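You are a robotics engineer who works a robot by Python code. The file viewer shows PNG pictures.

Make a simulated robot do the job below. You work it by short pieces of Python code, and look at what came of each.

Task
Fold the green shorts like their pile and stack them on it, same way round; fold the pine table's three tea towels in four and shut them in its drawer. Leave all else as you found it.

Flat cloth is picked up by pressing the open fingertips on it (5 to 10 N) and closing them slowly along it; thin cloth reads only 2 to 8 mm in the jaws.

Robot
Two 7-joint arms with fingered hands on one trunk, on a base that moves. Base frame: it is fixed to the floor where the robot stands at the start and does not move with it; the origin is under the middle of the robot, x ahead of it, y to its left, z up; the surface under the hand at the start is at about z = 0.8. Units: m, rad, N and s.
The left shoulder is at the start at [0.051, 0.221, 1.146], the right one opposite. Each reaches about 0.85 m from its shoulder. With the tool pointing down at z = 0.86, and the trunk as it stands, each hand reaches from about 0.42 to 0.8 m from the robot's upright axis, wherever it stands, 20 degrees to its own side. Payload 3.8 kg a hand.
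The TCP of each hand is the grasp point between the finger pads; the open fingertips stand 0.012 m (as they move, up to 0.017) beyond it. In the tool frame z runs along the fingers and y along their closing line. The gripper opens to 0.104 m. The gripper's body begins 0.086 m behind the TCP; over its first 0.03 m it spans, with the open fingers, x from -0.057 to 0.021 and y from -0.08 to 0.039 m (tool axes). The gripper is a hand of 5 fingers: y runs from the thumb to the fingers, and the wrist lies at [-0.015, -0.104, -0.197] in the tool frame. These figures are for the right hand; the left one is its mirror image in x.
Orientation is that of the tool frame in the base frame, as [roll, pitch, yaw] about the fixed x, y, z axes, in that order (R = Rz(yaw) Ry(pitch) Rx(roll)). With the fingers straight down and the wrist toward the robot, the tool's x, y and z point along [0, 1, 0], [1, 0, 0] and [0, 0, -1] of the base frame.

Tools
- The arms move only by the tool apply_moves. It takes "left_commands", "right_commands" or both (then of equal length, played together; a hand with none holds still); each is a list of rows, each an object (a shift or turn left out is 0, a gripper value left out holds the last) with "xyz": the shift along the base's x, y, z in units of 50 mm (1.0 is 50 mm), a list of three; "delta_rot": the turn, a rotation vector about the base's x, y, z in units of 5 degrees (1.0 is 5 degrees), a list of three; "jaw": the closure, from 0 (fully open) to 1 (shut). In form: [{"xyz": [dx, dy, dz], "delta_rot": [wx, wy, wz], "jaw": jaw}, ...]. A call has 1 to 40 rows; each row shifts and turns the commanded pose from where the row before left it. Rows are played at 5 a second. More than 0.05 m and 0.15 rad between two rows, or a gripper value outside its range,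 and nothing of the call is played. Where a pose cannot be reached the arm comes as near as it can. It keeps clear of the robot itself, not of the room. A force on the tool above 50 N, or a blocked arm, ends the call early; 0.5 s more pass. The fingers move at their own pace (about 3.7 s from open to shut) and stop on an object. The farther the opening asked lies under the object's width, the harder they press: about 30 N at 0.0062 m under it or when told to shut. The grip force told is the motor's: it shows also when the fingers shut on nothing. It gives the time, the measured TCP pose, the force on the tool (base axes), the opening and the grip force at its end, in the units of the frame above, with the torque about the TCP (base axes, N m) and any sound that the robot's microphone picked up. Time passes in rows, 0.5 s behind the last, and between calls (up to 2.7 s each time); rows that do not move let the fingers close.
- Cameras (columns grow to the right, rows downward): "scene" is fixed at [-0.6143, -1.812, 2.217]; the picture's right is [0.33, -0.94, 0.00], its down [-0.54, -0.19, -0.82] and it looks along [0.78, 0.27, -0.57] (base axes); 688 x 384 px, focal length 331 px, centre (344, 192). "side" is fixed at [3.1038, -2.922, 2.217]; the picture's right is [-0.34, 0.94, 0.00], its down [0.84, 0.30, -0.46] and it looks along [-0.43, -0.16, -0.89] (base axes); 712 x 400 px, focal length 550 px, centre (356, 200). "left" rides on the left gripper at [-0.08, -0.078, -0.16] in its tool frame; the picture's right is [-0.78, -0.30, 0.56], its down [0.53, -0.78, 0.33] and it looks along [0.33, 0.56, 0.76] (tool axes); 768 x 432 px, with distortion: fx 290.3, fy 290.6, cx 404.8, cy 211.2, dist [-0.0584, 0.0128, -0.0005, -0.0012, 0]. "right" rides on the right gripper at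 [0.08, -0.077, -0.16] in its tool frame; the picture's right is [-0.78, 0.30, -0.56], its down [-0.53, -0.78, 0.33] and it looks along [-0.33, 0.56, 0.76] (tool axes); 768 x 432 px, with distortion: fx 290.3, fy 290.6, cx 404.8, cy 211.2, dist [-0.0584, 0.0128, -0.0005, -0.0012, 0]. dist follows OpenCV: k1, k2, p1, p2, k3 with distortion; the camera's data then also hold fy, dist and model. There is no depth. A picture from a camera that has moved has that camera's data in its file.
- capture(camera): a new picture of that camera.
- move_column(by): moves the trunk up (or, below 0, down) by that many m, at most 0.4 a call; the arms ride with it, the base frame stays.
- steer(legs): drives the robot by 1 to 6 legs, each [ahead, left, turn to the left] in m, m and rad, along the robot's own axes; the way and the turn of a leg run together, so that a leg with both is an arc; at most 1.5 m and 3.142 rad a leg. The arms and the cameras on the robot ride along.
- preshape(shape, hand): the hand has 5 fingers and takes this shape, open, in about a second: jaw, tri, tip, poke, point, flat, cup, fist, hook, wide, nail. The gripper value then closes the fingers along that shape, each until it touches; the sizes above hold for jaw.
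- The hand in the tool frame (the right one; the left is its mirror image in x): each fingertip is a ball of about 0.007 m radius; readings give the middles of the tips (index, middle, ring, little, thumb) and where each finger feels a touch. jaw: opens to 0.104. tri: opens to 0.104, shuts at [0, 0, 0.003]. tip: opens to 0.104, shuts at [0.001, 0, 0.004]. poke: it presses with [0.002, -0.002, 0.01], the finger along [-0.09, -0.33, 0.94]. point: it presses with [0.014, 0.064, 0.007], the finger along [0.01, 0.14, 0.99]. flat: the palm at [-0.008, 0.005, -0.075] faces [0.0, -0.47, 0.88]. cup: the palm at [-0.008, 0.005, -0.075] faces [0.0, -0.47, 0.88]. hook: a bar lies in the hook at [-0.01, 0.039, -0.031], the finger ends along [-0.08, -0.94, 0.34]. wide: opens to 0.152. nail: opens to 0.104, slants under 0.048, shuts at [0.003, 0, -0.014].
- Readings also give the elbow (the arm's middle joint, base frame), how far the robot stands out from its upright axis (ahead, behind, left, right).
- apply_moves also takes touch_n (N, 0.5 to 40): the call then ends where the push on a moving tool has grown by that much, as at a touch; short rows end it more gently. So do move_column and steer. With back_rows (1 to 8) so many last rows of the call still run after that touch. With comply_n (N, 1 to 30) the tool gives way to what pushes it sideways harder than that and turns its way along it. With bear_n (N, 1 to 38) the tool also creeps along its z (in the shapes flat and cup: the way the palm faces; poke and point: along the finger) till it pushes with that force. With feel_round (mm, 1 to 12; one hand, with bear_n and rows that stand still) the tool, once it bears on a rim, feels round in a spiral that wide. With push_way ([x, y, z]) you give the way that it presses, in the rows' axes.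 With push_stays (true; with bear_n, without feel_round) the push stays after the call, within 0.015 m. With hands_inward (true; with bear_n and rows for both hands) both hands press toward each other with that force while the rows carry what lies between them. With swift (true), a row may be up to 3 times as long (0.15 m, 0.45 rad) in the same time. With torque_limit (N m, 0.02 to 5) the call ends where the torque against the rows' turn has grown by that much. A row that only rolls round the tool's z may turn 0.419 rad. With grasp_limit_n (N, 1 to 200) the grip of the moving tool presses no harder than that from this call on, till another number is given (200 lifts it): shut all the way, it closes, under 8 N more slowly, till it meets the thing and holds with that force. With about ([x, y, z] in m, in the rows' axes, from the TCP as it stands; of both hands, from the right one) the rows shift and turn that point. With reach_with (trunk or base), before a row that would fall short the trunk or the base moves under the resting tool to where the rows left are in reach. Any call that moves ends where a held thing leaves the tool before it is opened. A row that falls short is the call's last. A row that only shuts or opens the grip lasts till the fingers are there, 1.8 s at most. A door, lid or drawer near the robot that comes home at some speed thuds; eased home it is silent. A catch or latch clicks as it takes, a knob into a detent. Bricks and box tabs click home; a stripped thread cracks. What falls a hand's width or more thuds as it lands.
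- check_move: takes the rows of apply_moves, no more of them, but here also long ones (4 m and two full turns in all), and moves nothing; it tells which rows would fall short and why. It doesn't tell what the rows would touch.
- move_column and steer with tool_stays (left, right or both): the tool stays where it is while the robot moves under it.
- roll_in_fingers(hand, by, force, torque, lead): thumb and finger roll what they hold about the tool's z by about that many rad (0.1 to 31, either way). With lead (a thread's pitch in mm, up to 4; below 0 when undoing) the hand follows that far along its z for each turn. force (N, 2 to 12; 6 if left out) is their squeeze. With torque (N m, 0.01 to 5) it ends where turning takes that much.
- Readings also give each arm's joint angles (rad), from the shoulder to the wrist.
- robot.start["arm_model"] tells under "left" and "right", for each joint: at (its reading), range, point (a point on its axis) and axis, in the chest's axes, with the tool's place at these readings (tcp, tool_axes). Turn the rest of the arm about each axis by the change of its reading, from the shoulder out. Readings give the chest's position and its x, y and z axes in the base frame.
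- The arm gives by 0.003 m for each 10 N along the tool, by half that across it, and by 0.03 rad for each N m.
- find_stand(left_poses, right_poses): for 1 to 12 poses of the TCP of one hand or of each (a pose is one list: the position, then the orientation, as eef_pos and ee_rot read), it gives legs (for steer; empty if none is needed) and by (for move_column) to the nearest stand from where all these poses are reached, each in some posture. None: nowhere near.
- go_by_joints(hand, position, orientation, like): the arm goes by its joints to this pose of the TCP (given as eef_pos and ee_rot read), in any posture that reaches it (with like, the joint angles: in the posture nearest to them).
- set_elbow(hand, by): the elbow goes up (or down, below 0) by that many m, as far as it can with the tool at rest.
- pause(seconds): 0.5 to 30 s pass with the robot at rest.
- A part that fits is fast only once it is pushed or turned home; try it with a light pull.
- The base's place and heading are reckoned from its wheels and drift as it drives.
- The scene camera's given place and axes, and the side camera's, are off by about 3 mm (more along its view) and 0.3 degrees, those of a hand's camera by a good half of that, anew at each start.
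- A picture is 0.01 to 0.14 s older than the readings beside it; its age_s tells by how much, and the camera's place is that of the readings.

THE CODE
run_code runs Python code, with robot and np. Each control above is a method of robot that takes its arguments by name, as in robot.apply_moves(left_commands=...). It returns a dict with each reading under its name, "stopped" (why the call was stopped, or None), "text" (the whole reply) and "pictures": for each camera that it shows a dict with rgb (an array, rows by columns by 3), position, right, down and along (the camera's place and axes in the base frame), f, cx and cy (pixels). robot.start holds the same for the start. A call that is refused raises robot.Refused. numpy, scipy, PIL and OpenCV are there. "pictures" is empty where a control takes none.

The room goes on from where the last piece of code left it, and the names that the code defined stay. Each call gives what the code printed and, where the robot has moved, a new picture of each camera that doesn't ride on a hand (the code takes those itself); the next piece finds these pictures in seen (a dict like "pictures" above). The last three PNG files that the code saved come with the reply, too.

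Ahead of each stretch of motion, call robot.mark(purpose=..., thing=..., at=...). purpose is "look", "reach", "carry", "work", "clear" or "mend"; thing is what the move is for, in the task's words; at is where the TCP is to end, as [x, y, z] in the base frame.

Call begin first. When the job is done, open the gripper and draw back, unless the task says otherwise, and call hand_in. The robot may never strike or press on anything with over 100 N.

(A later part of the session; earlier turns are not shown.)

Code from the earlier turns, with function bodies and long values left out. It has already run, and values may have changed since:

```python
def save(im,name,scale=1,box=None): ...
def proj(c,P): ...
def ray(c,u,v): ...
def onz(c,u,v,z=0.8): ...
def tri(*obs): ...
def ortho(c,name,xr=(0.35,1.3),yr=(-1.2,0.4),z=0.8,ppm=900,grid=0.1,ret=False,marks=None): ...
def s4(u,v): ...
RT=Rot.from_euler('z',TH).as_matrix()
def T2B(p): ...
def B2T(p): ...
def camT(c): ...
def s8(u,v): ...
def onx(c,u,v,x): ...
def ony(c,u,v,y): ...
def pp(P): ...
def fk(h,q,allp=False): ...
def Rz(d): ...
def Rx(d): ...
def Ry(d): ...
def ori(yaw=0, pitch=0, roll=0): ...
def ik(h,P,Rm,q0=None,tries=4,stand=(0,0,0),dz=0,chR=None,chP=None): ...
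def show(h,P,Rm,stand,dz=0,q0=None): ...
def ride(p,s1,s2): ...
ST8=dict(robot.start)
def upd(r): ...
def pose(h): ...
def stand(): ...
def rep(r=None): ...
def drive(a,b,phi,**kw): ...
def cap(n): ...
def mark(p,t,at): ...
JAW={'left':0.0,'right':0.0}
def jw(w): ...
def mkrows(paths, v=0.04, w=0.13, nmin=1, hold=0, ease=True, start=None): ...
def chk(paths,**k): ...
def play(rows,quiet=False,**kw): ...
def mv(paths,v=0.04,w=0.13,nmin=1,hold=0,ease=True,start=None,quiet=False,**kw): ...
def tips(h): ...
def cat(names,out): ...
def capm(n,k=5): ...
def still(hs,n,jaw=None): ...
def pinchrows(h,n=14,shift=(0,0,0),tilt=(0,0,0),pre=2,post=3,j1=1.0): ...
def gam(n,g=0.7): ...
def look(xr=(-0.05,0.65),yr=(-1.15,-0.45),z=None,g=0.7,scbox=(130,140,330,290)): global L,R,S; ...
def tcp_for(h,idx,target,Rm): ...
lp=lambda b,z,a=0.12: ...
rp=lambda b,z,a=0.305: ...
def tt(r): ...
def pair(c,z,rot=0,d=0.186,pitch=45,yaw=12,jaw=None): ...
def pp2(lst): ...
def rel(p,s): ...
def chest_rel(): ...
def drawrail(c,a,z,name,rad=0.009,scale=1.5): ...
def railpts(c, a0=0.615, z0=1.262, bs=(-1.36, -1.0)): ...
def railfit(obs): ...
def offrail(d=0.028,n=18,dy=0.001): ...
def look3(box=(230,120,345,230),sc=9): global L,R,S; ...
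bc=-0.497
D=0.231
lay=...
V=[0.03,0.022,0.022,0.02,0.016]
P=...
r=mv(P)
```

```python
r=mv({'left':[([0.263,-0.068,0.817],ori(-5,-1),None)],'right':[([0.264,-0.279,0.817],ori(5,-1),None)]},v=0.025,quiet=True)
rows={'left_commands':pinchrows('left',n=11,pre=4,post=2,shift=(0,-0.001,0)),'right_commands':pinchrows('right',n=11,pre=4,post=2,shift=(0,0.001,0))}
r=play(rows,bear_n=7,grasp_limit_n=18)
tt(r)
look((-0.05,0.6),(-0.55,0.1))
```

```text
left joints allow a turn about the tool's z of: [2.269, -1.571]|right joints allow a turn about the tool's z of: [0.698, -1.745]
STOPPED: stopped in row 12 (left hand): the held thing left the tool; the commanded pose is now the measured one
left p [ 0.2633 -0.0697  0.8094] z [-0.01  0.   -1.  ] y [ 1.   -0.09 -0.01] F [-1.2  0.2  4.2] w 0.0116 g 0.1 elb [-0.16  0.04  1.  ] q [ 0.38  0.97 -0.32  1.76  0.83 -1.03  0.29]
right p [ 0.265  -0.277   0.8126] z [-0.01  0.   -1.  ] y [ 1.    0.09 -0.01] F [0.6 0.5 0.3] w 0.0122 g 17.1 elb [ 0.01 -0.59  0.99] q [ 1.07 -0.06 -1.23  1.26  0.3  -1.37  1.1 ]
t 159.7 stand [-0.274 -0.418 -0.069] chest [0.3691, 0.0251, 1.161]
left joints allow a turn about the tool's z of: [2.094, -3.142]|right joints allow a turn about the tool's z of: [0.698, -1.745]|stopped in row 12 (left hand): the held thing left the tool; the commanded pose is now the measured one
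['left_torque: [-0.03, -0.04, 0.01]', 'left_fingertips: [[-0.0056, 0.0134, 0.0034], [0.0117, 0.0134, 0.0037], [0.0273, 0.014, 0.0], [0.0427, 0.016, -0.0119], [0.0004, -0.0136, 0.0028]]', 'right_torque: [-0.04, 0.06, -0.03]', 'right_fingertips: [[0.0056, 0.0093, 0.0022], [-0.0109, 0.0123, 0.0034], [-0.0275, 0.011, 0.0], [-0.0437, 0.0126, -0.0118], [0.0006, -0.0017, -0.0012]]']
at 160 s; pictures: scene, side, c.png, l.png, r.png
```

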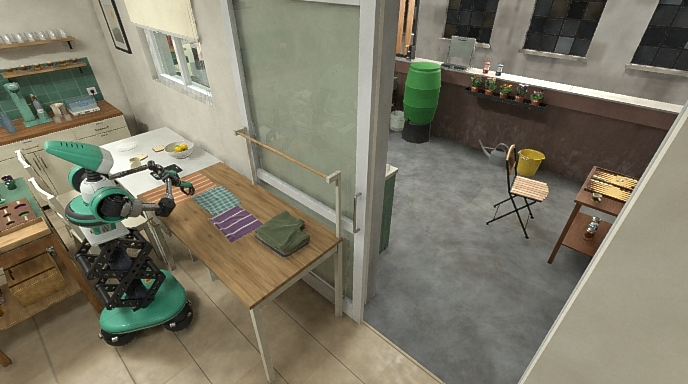

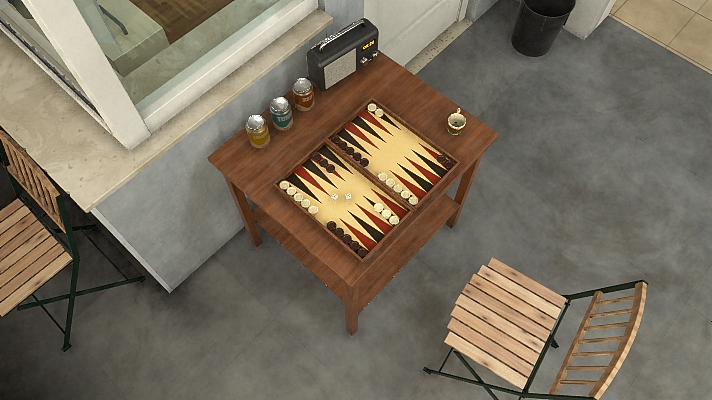

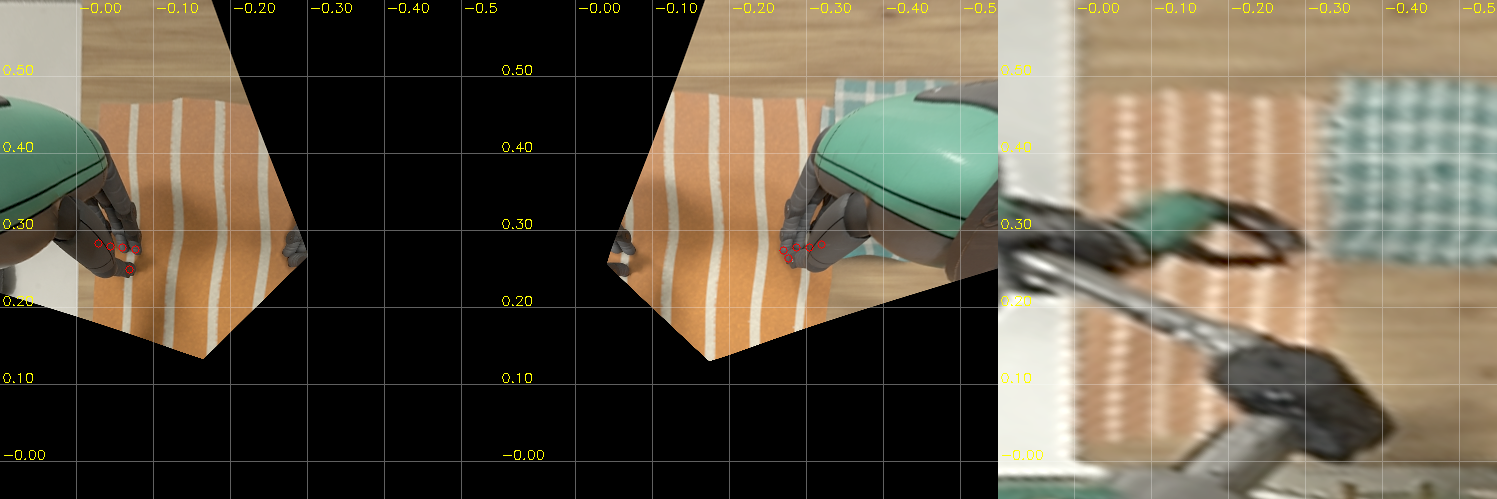

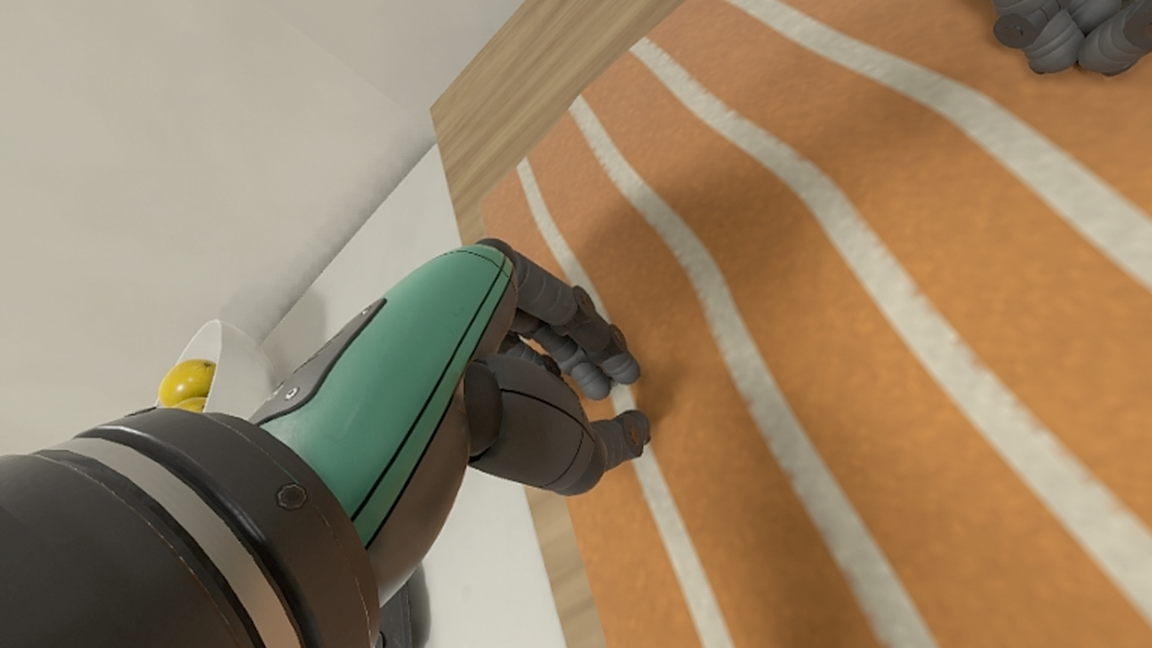

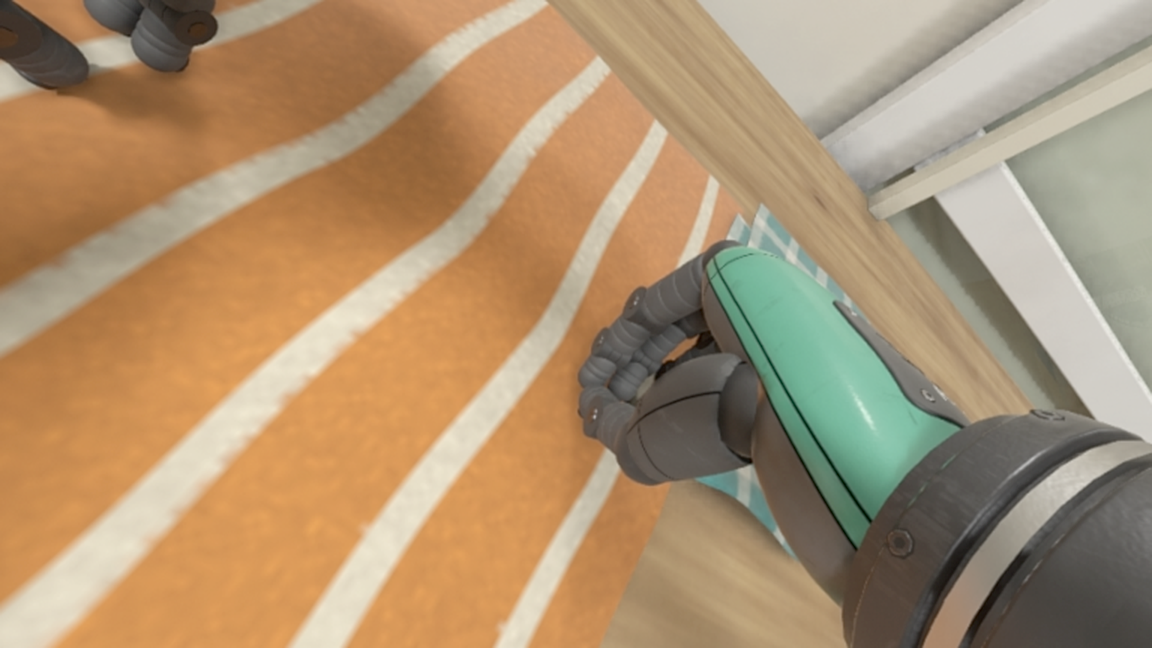

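```python
JAW['left']=jw(ST8['left_gripper_width']);JAW['right']=jw(ST8['right_gripper_width'])
mark('mend','orange tea towel',[0.243,-0.279,0.812])
P={'left':[([0.26,-0.069,0.824],ori(-5,0.5),None),([0.243,-0.069,0.828],ori(-5,1.5),jw(0.06))],'right':[([0.26,-0.278,0.826],ori(5,0.5),None),([0.244,-0.279,0.828],ori(5,1.5),jw(0.06))]}
r=mv(P,v=[0.008,0.003],hold=1)
look((-0.05,0.6),(-0.55,0.1))
```

```text
left p [ 0.2433 -0.0685  0.8253] z [ 0.02 -0.   -1.  ] y [ 1.   -0.09  0.02] F [ 0.  -0.3  0.1] w 0.0585 g 0.0 elb [-0.18  0.05  1.01] q [ 0.27  1.06 -0.24  1.87  0.85 -1.01  0.35]
right p [ 0.2445 -0.2792  0.8266] z [ 0.03 -0.   -1.  ] y [1.   0.09 0.03] F [ 0.2  0.3 -0.1] w 0.0609 g 0.1 elb [ 0.02 -0.61  1.  ] q [ 1.1  -0.   -1.3   1.4   0.31 -1.44  1.18]
t 162.3 stand [-0.274 -0.418 -0.069] chest [0.3698, 0.0249, 1.1616]
left joints allow a turn about the tool's z of: [3.142, -1.571]|right joints allow a turn about the tool's z of: [0.873, -2.094]
at 162 s; pictures: scene, side, c.png, l.png, r.png
```

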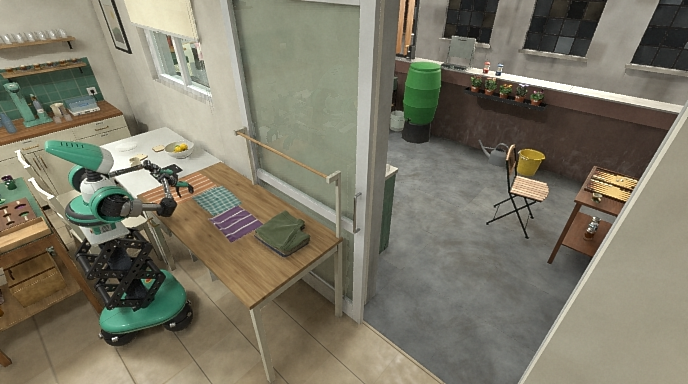

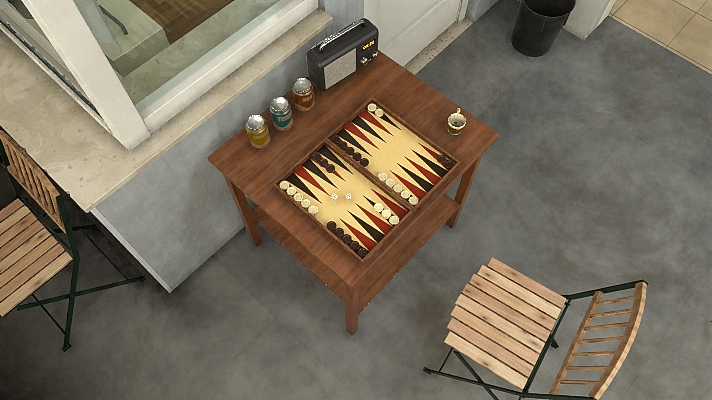

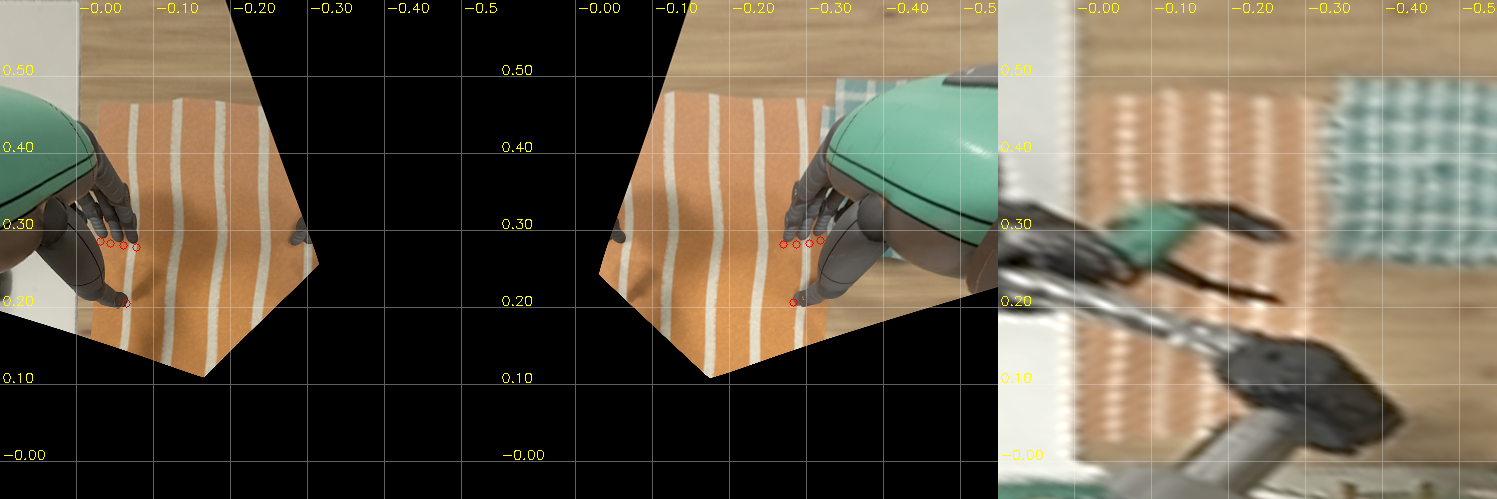

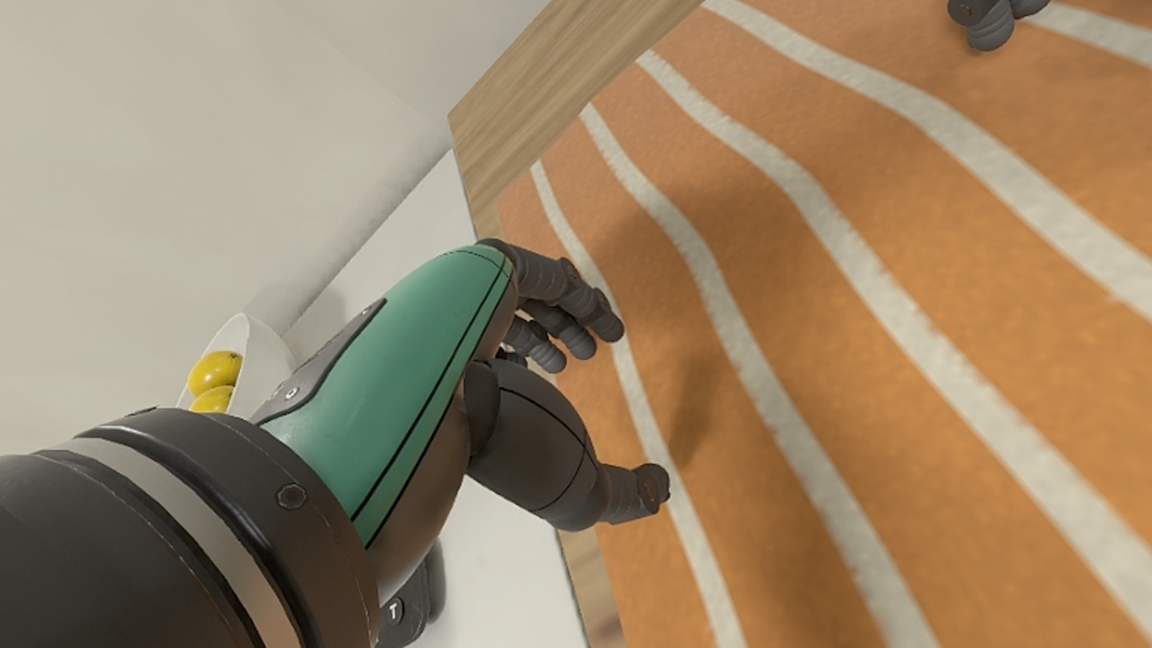

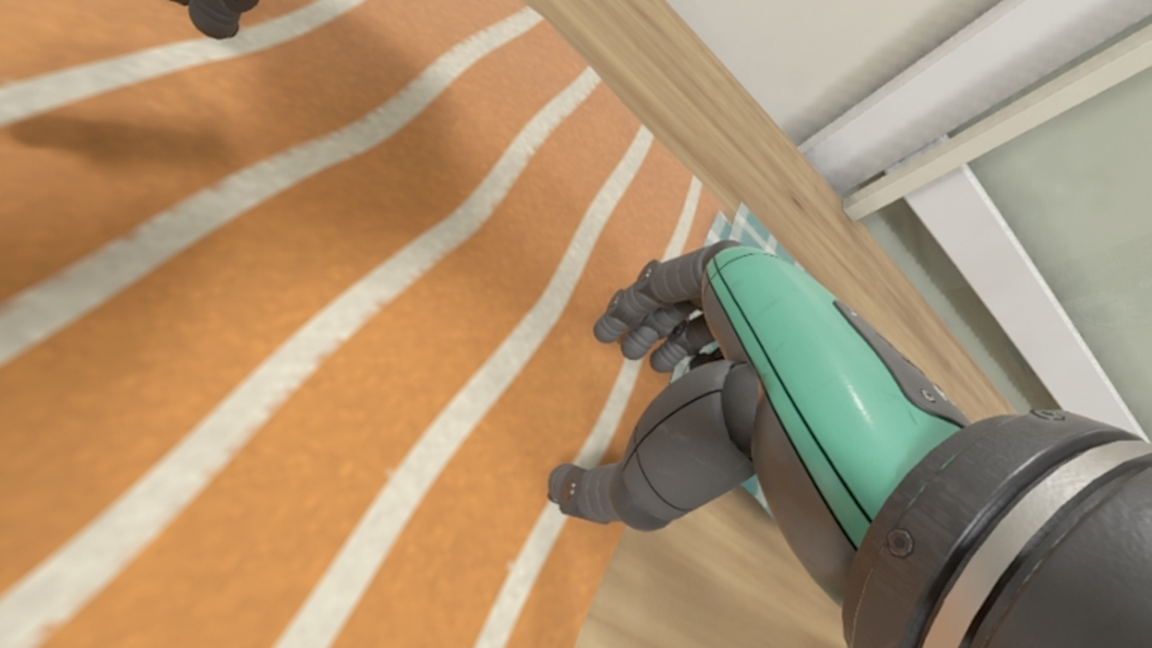

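```python
def bal(r=None):
    out={}
    for h in('left','right'):
        p,Rm=pose(h); F=np.array(ST8[h+'_force'])@RT; Tq=np.array(ST8[h+'_torque'])@RT
        Ft=Rm.T@F; Tt=Rm.T@Tq
        # torque about tool x = y*Fz - z*Fy
        y=(Tt[0]+0.011*Ft[1])/Ft[2] if abs(Ft[2])>1.5 else np.nan
        x=-(Tt[1]-0.011*Ft[0])/Ft[2] if abs(Ft[2])>1.5 else np.nan
        print(h,'F tool',np.round(Ft,1),'T tool',np.round(Tt,2),'centre of pressure y %.3f x %.3f'%(y,x),'z',round(p[2],4)); out[h]=y
    return out
r=mv({'left':[([0.2435,-0.069,0.814],None,None)],'right':[([0.2445,-0.279,0.816],None,None)]},v=0.02,quiet=True)
bal()
r=play(still(['left','right'],6),bear_n=8,quiet=True)
bal();tt(r)
```

```text
left joints allow a turn about the tool's z of: [3.142, -1.571]|right joints allow a turn about the tool's z of: [0.873, -1.92]
left F tool [-0.2 -0.2  0.1] T tool [-0.02  0.01 -0.03] centre of pressure y nan x nan z 0.8139
right F tool [-0.   0.2  0.2] T tool [ 0.02  0.   -0.  ] centre of pressure y nan x nan z 0.8168
left joints allow a turn about the tool's z of: [2.967, -3.665]|right joints allow a turn about the tool's z of: [0.873, -1.92]
left F tool [-0.2 -0.1 -8.7] T tool [ 0.36  0.07 -0.03] centre of pressure y -0.041 x 0.008 z 0.8096
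right F tool [ 0.   0.6 -6.8] T tool [ 0.3  -0.01  0.01] centre of pressure y -0.045 x -0.002 z 0.814
['left_torque: [0.23, 0.28, 0.03]', 'left_fingertips: [[-0.0055, 0.0355, 0.0038], [0.0114, 0.0368, 0.0044], [0.0281, 0.0375, -0.0002], [0.0434, 0.0396, -0.0121], [0.0002, -0.0382, 0.003]]', 'right_torque: [0.08, 0.29, -0.01]', 'right_fingertips: [[0.0059, 0.0378, 0.0042], [-0.0109, 0.0369, 0.0044], [-0.0272, 0.038, -0.0001], [-0.0427, 0.04, -0.0125], [-0.0005, -0.0384, 0.0028]]']
at 165 s; pictures: scene, side
```

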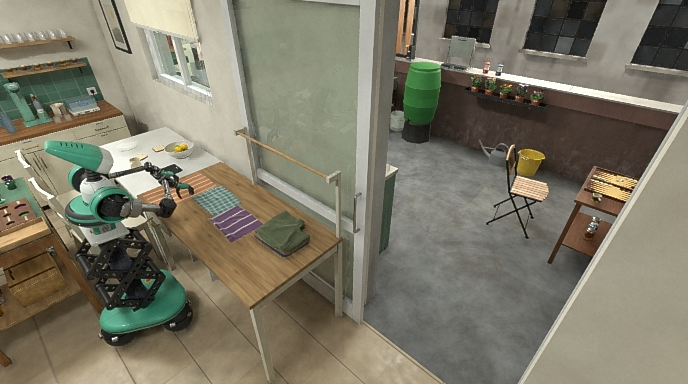

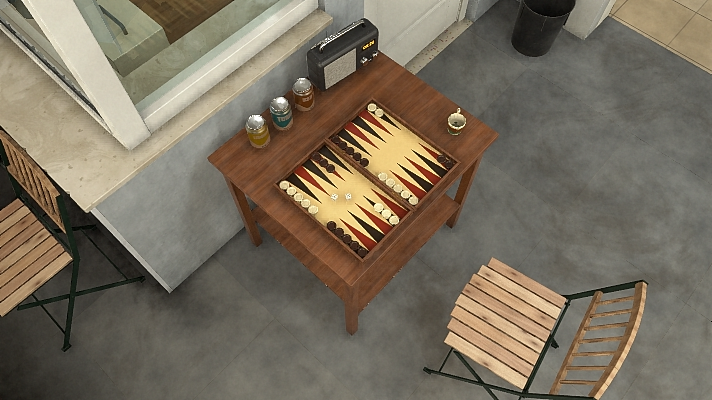

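```python
def tiltrows(h,deg,n=2,hold=2):
    # deg>0 lowers the finger side
    p,Rm=pose(h); return [{'delta_rot':((RT@Rm[:,0])*deg/5/n).tolist(),'jaw':JAW[h]}]*n+[{'jaw':JAW[h]}]*hold
def pitch_of(h): return np.degrees(np.arcsin(pose(h)[1][2,1]))
print(pitch_of('left'),pitch_of('right'))
r=play({'left_commands':tiltrows('left',1.2),'right_commands':tiltrows('right',1.3)},bear_n=8,quiet=True)
bal();print(pitch_of('left'),pitch_of('right'))
```

```text
1.0652757863324291 1.2371679191831528
left joints allow a turn about the tool's z of: [2.967, -1.571]|right joints allow a turn about the tool's z of: [0.698, -1.92]
left F tool [ 0.3 -0.9 -7.5] T tool [0.1  0.06 0.01] centre of pressure y -0.012 x 0.007 z 0.8088
right F tool [-0.2  0.8 -4.8] T tool [-0.08  0.08 -0.01] centre of pressure y 0.015 x 0.017 z 0.8129
0.09125159890323009 0.43502613592957096
at 166 s; pictures: scene, side
```

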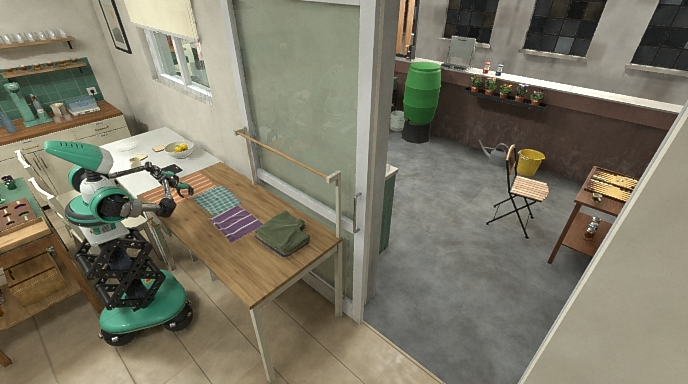

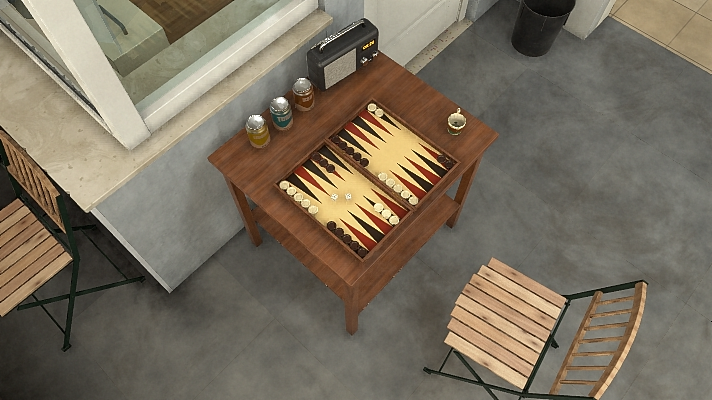

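```python
_,Rl=pose('left');_,Rr=pose('right')
rows={'left_commands':pinchrows('left',n=16,pre=2,post=2,tilt=Rl[:,0]*0.25),'right_commands':pinchrows('right',n=16,pre=2,post=2,tilt=-Rr[:,0]*0.15)}
r=play(rows,bear_n=9,grasp_limit_n=200)
tt(r);bal()
look((-0.05,0.6),(-0.55,0.1))
```

```text
STOPPED: stopped in row 3 (left hand): the held thing left the tool; the commanded pose is now the measured one
left p [ 0.2468 -0.0698  0.8096] z [ 0.01  0.   -1.  ] y [ 1.   -0.09  0.01] F [ 1.1 -0.3  3.1] w 0.0571 g 0.1 elb [-0.17  0.05  1.  ] q [ 0.28  1.02 -0.28  1.83  0.83 -1.    0.33]
right p [ 0.2465 -0.277   0.8134] z [ 0.  0. -1.] y [1.   0.09 0.  ] F [0.4 0.1 0.6] w 0.0605 g 0.0 elb [ 0.02 -0.61  1.  ] q [ 1.09 -0.02 -1.29  1.35  0.31 -1.41  1.18]
t 167.9 stand [-0.274 -0.418 -0.069] chest [0.3695, 0.0247, 1.1612]
left joints allow a turn about the tool's z of: [2.967, -1.571]|right joints allow a turn about the tool's z of: [0.698, -1.92]|stopped in row 3 (left hand): the held thing left the tool; the commanded pose is now the measured one
['left_torque: [0.08, 0.12, 0.02]', 'left_fingertips: [[-0.0063, 0.0381, 0.0047], [0.0109, 0.0354, 0.004], [0.0265, 0.0345, 0.0003], [0.0428, 0.0376, -0.0122], [-0.0006, -0.0368, 0.003]]', 'right_torque: [0.03, 0.02, 0.01]', 'right_fingertips: [[0.0062, 0.0353, 0.004], [-0.0118, 0.0371, 0.0043], [-0.027, 0.0363, -0.0003], [-0.0432, 0.0377, -0.012], [-0.0006, -0.0407, 0.0031]]']
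left F tool [-0.2  1.2 -3.1] T tool [ 0.14  0.01 -0.02] centre of pressure y -0.051 x 0.005 z 0.8096
right F tool [ 0.   0.4 -0.6] T tool [ 0.03  0.02 -0.01] centre of pressure y nan x nan z 0.8134
at 169 s; pictures: scene, side, c.png, l.png, r.png
```

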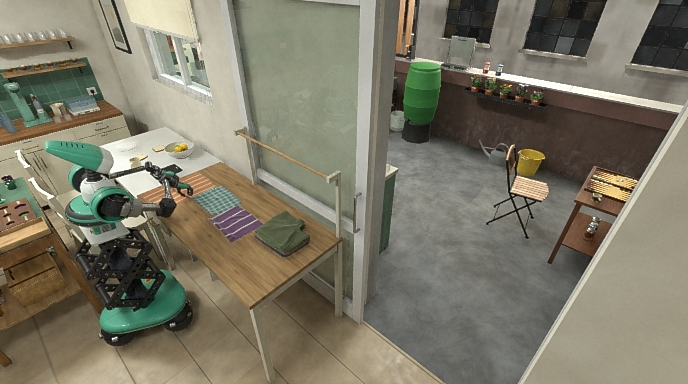

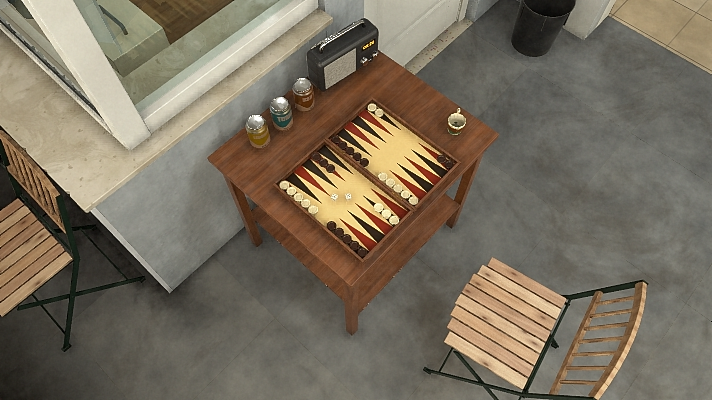

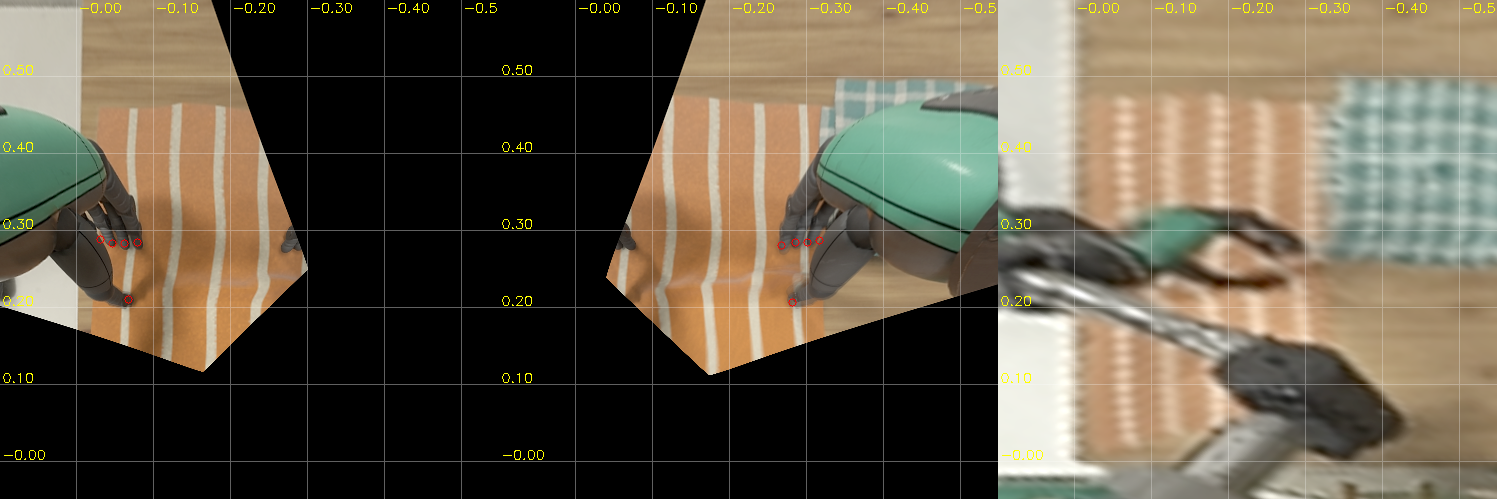

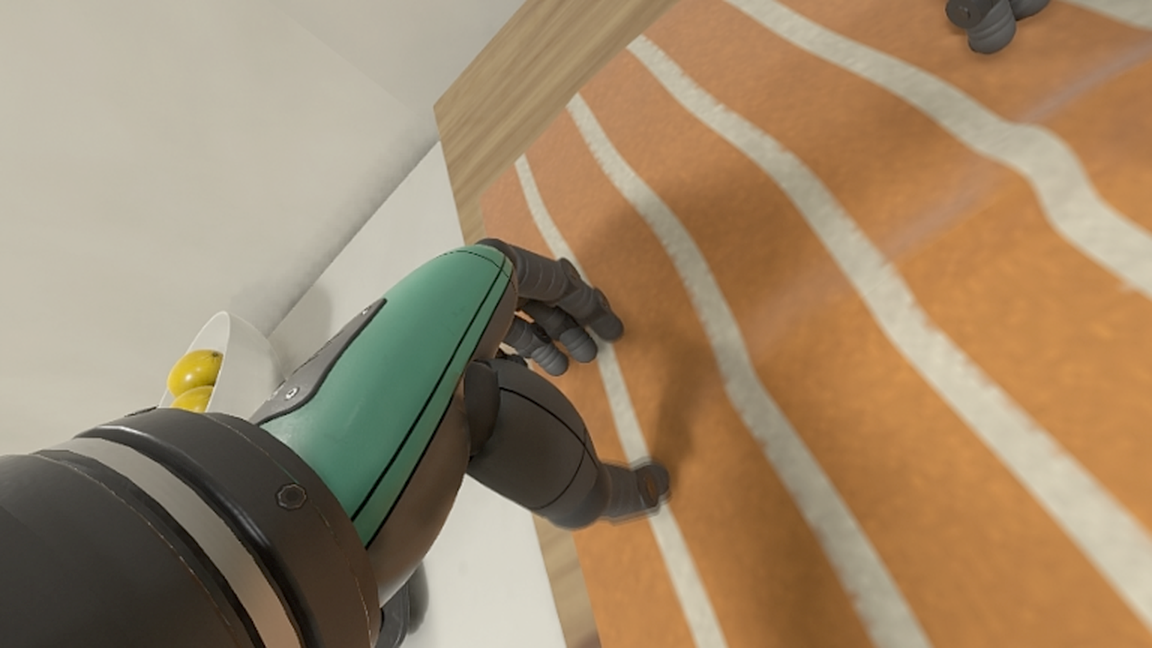

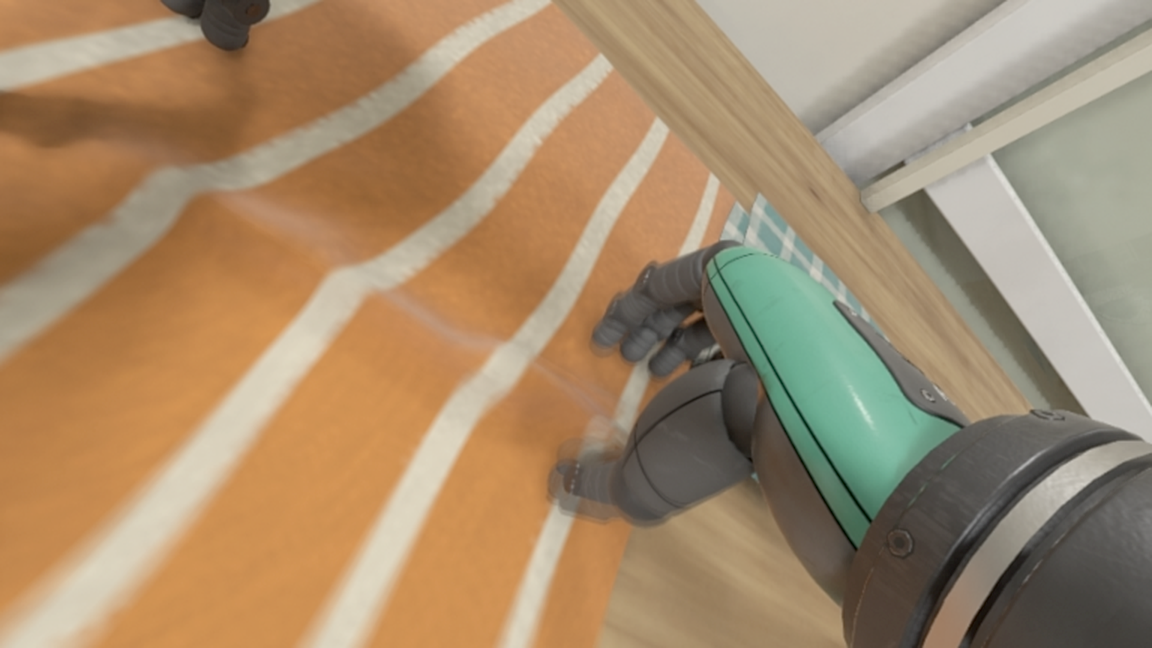

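```python
for h in('left','right'): JAW[h]=jw(ST8[h+'_gripper_width'])
print(JAW,pitch_of('left'),pitch_of('right'))
_,Rl=pose('left');_,Rr=pose('right')
rows={'left_commands':pinchrows('left',n=12,pre=3,post=2,tilt=Rl[:,0]*(pitch_of('left')+0.1)),'right_commands':pinchrows('right',n=12,pre=3,post=2,tilt=Rr[:,0]*(pitch_of('right')-0.5))}
r=play(rows,bear_n=8)
tt(r);bal()
look((-0.05,0.6),(-0.55,0.1))
```

```text
{'left': 0.4509615384615384, 'right': 0.4182692307692307} 0.4923218008436114 0.26313914117789905
STOPPED: stopped in row 5 (left hand): the held thing left the tool; the commanded pose is now the measured one
left p [ 0.2481 -0.0706  0.8094] z [ 0.01  0.   -1.  ] y [ 1.   -0.09  0.01] F [ 0.9 -0.7  5.8] w 0.049 g 0.0 elb [-0.17  0.05  1.  ] q [ 0.29  1.02 -0.28  1.83  0.82 -1.    0.33]
right p [ 0.2466 -0.2769  0.8117] z [ 0.01  0.   -1.  ] y [1.   0.09 0.01] F [0.7 0.5 1.5] w 0.0218 g 11.4 elb [ 0.01 -0.6   0.99] q [ 1.08 -0.02 -1.29  1.35  0.3  -1.4   1.18]
t 171.2 stand [-0.274 -0.418 -0.069] chest [0.3695, 0.0247, 1.1613]
left joints allow a turn about the tool's z of: [2.967, -1.571]|right joints allow a turn about the tool's z of: [0.698, -1.92]|stopped in row 5 (left hand): the held thing left the tool; the commanded pose is now the measured one
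['left_torque: [0.05, 0.11, 0.02]', 'left_fingertips: [[-0.0059, 0.0362, 0.0041], [0.0113, 0.0322, 0.0038], [0.0269, 0.0306, 0.0003], [0.0425, 0.0329, -0.0125], [-0.0005, -0.03, 0.0031]]', 'right_torque: [-0.03, -0.05, -0.01]', 'right_fingertips: [[0.0055, 0.0117, 0.0019], [-0.0107, 0.0152, 0.0016], [-0.0273, 0.0147, 0.0005], [-0.043, 0.0161, -0.0115], [0.0011, -0.0063, -0.0006]]']
left F tool [-0.6  1.  -5.8] T tool [ 0.12 -0.01 -0.02] centre of pressure y -0.023 x -0.000 z 0.8094
right F tool [ 0.5  0.8 -1.5] T tool [-0.06 -0.01  0.01] centre of pressure y nan x nan z 0.8117
at 172 s; pictures: scene, side, c.png, l.png, r.png
```

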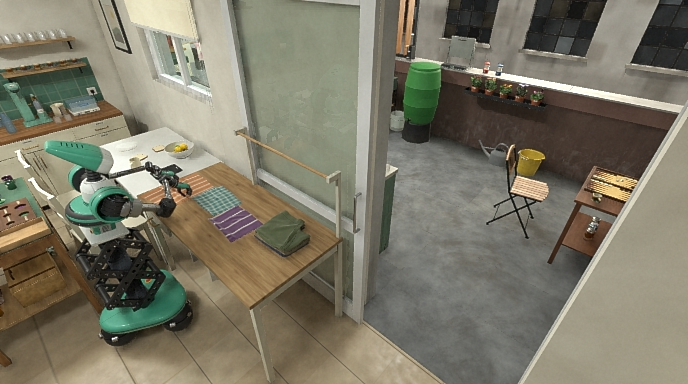

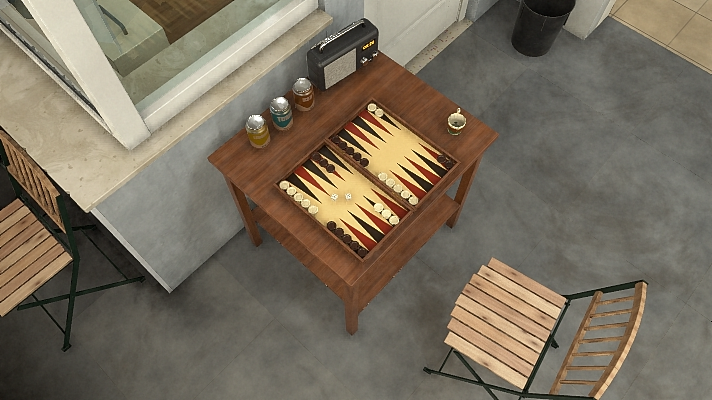

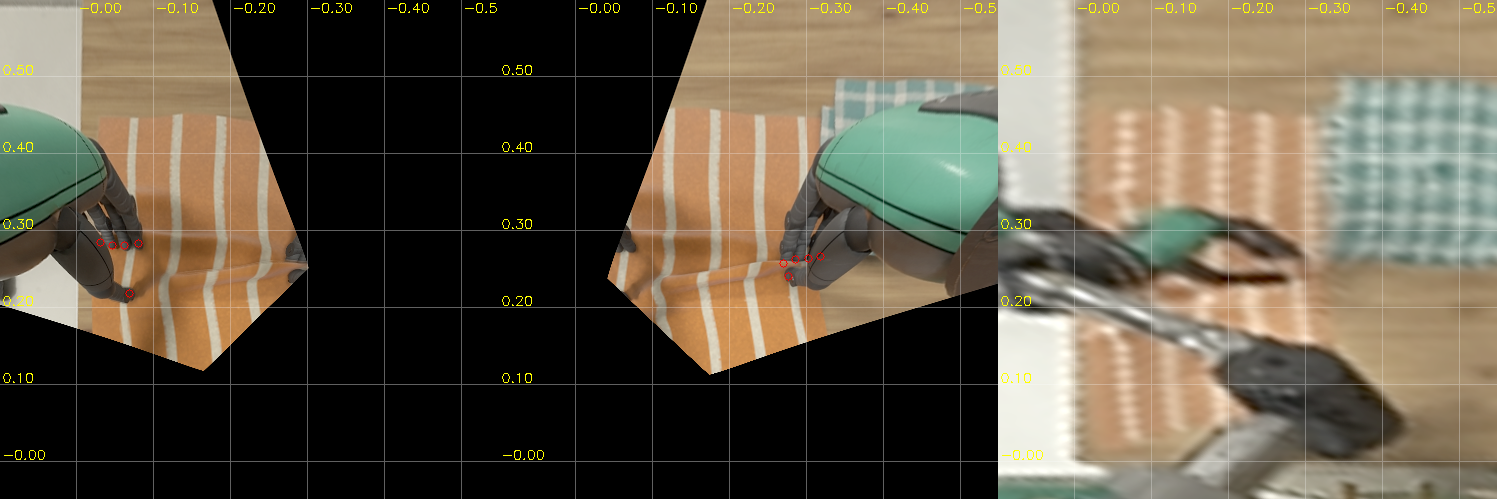

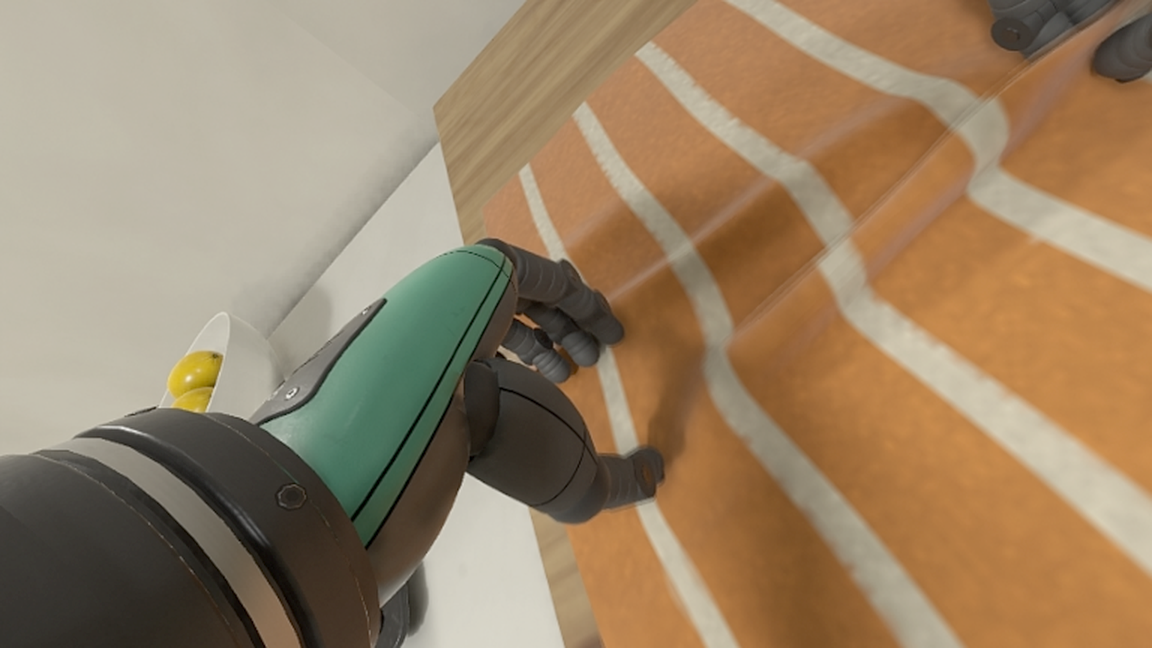

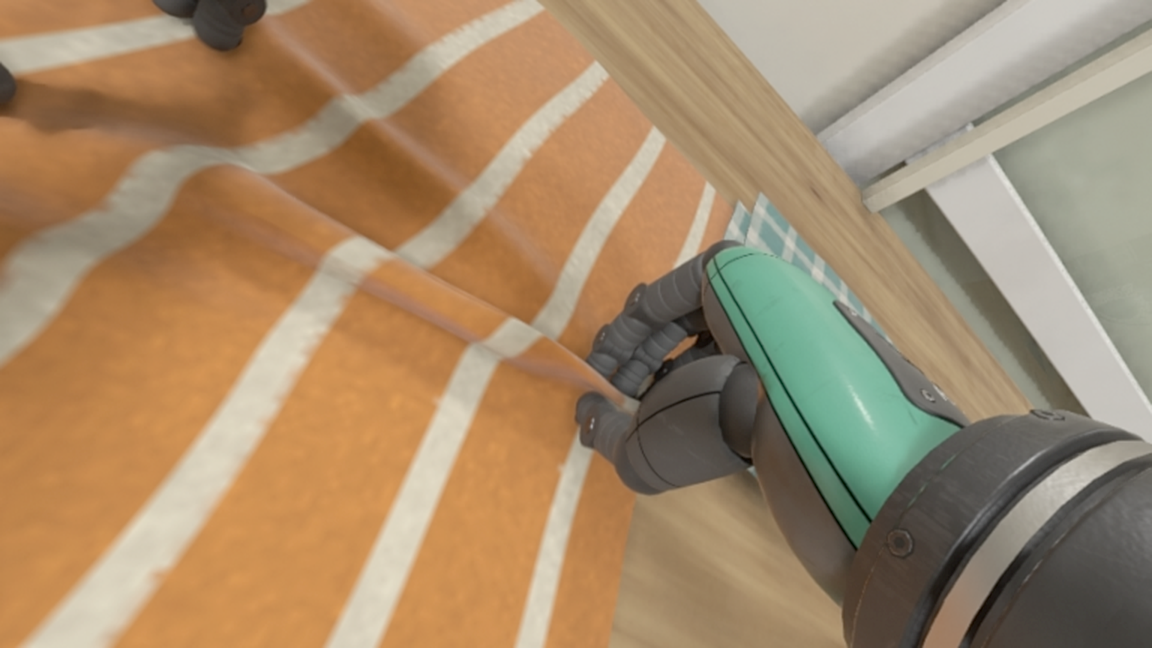

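```python
print(pitch_of('left'),pitch_of('right'))
rows={'left_commands':[{'jaw':1.0}]*4,'right_commands':[{'jaw':1.0}]*4}
r=play(rows,bear_n=6)
tt(r);bal()
look((-0.05,0.6),(-0.55,0.1))
```

```text
0.4923218008436114 0.37773047101379015
left p [ 0.2471 -0.0706  0.81  ] z [ 0.01 -0.   -1.  ] y [ 1.   -0.09  0.01] F [ 0.1 -0.8  6. ] w 0.0 g 30.4 elb [-0.17  0.05  1.  ] q [ 0.29  1.02 -0.28  1.83  0.82 -1.    0.33]
right p [ 0.2452 -0.2759  0.8137] z [ 0.01  0.   -1.  ] y [1.   0.09 0.01] F [-0.5  1.7  5.7] w 0.0027 g 29.5 elb [ 0.01 -0.6   0.99] q [ 1.08 -0.02 -1.29  1.35  0.3  -1.4   1.18]
t 175.1 stand [-0.274 -0.418 -0.069] chest [0.3684, 0.0249, 1.1616]
left joints allow a turn about the tool's z of: [2.967, -1.571]|right joints allow a turn about the tool's z of: [0.698, -1.92]
['left_torque: [-0.01, 0.06, 0.04]', 'left_fingertips: [[-0.007, 0.0015, 0.0047], [0.0125, 0.0, 0.0046], [0.0267, 0.0001, 0.0005], [0.0422, 0.0015, -0.0119], [-0.0014, -0.0104, 0.0027]]', 'right_torque: [-0.02, 0.01, -0.02]', 'right_fingertips: [[0.0033, 0.0099, 0.0035], [-0.0119, 0.0066, 0.0028], [-0.0271, 0.0027, -0.0001], [-0.0436, 0.0042, -0.0117], [0.0003, -0.0014, -0.0002]]']
left F tool [-0.8  0.3 -6. ] T tool [ 0.05 -0.04 -0.04] centre of pressure y -0.008 x -0.005 z 0.81
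right F tool [ 1.8 -0.3 -5.7] T tool [ 0.   -0.02  0.02] centre of pressure y 0.000 x -0.007 z 0.8137
at 175 s; pictures: scene, side, c.png, l.png, r.png
```

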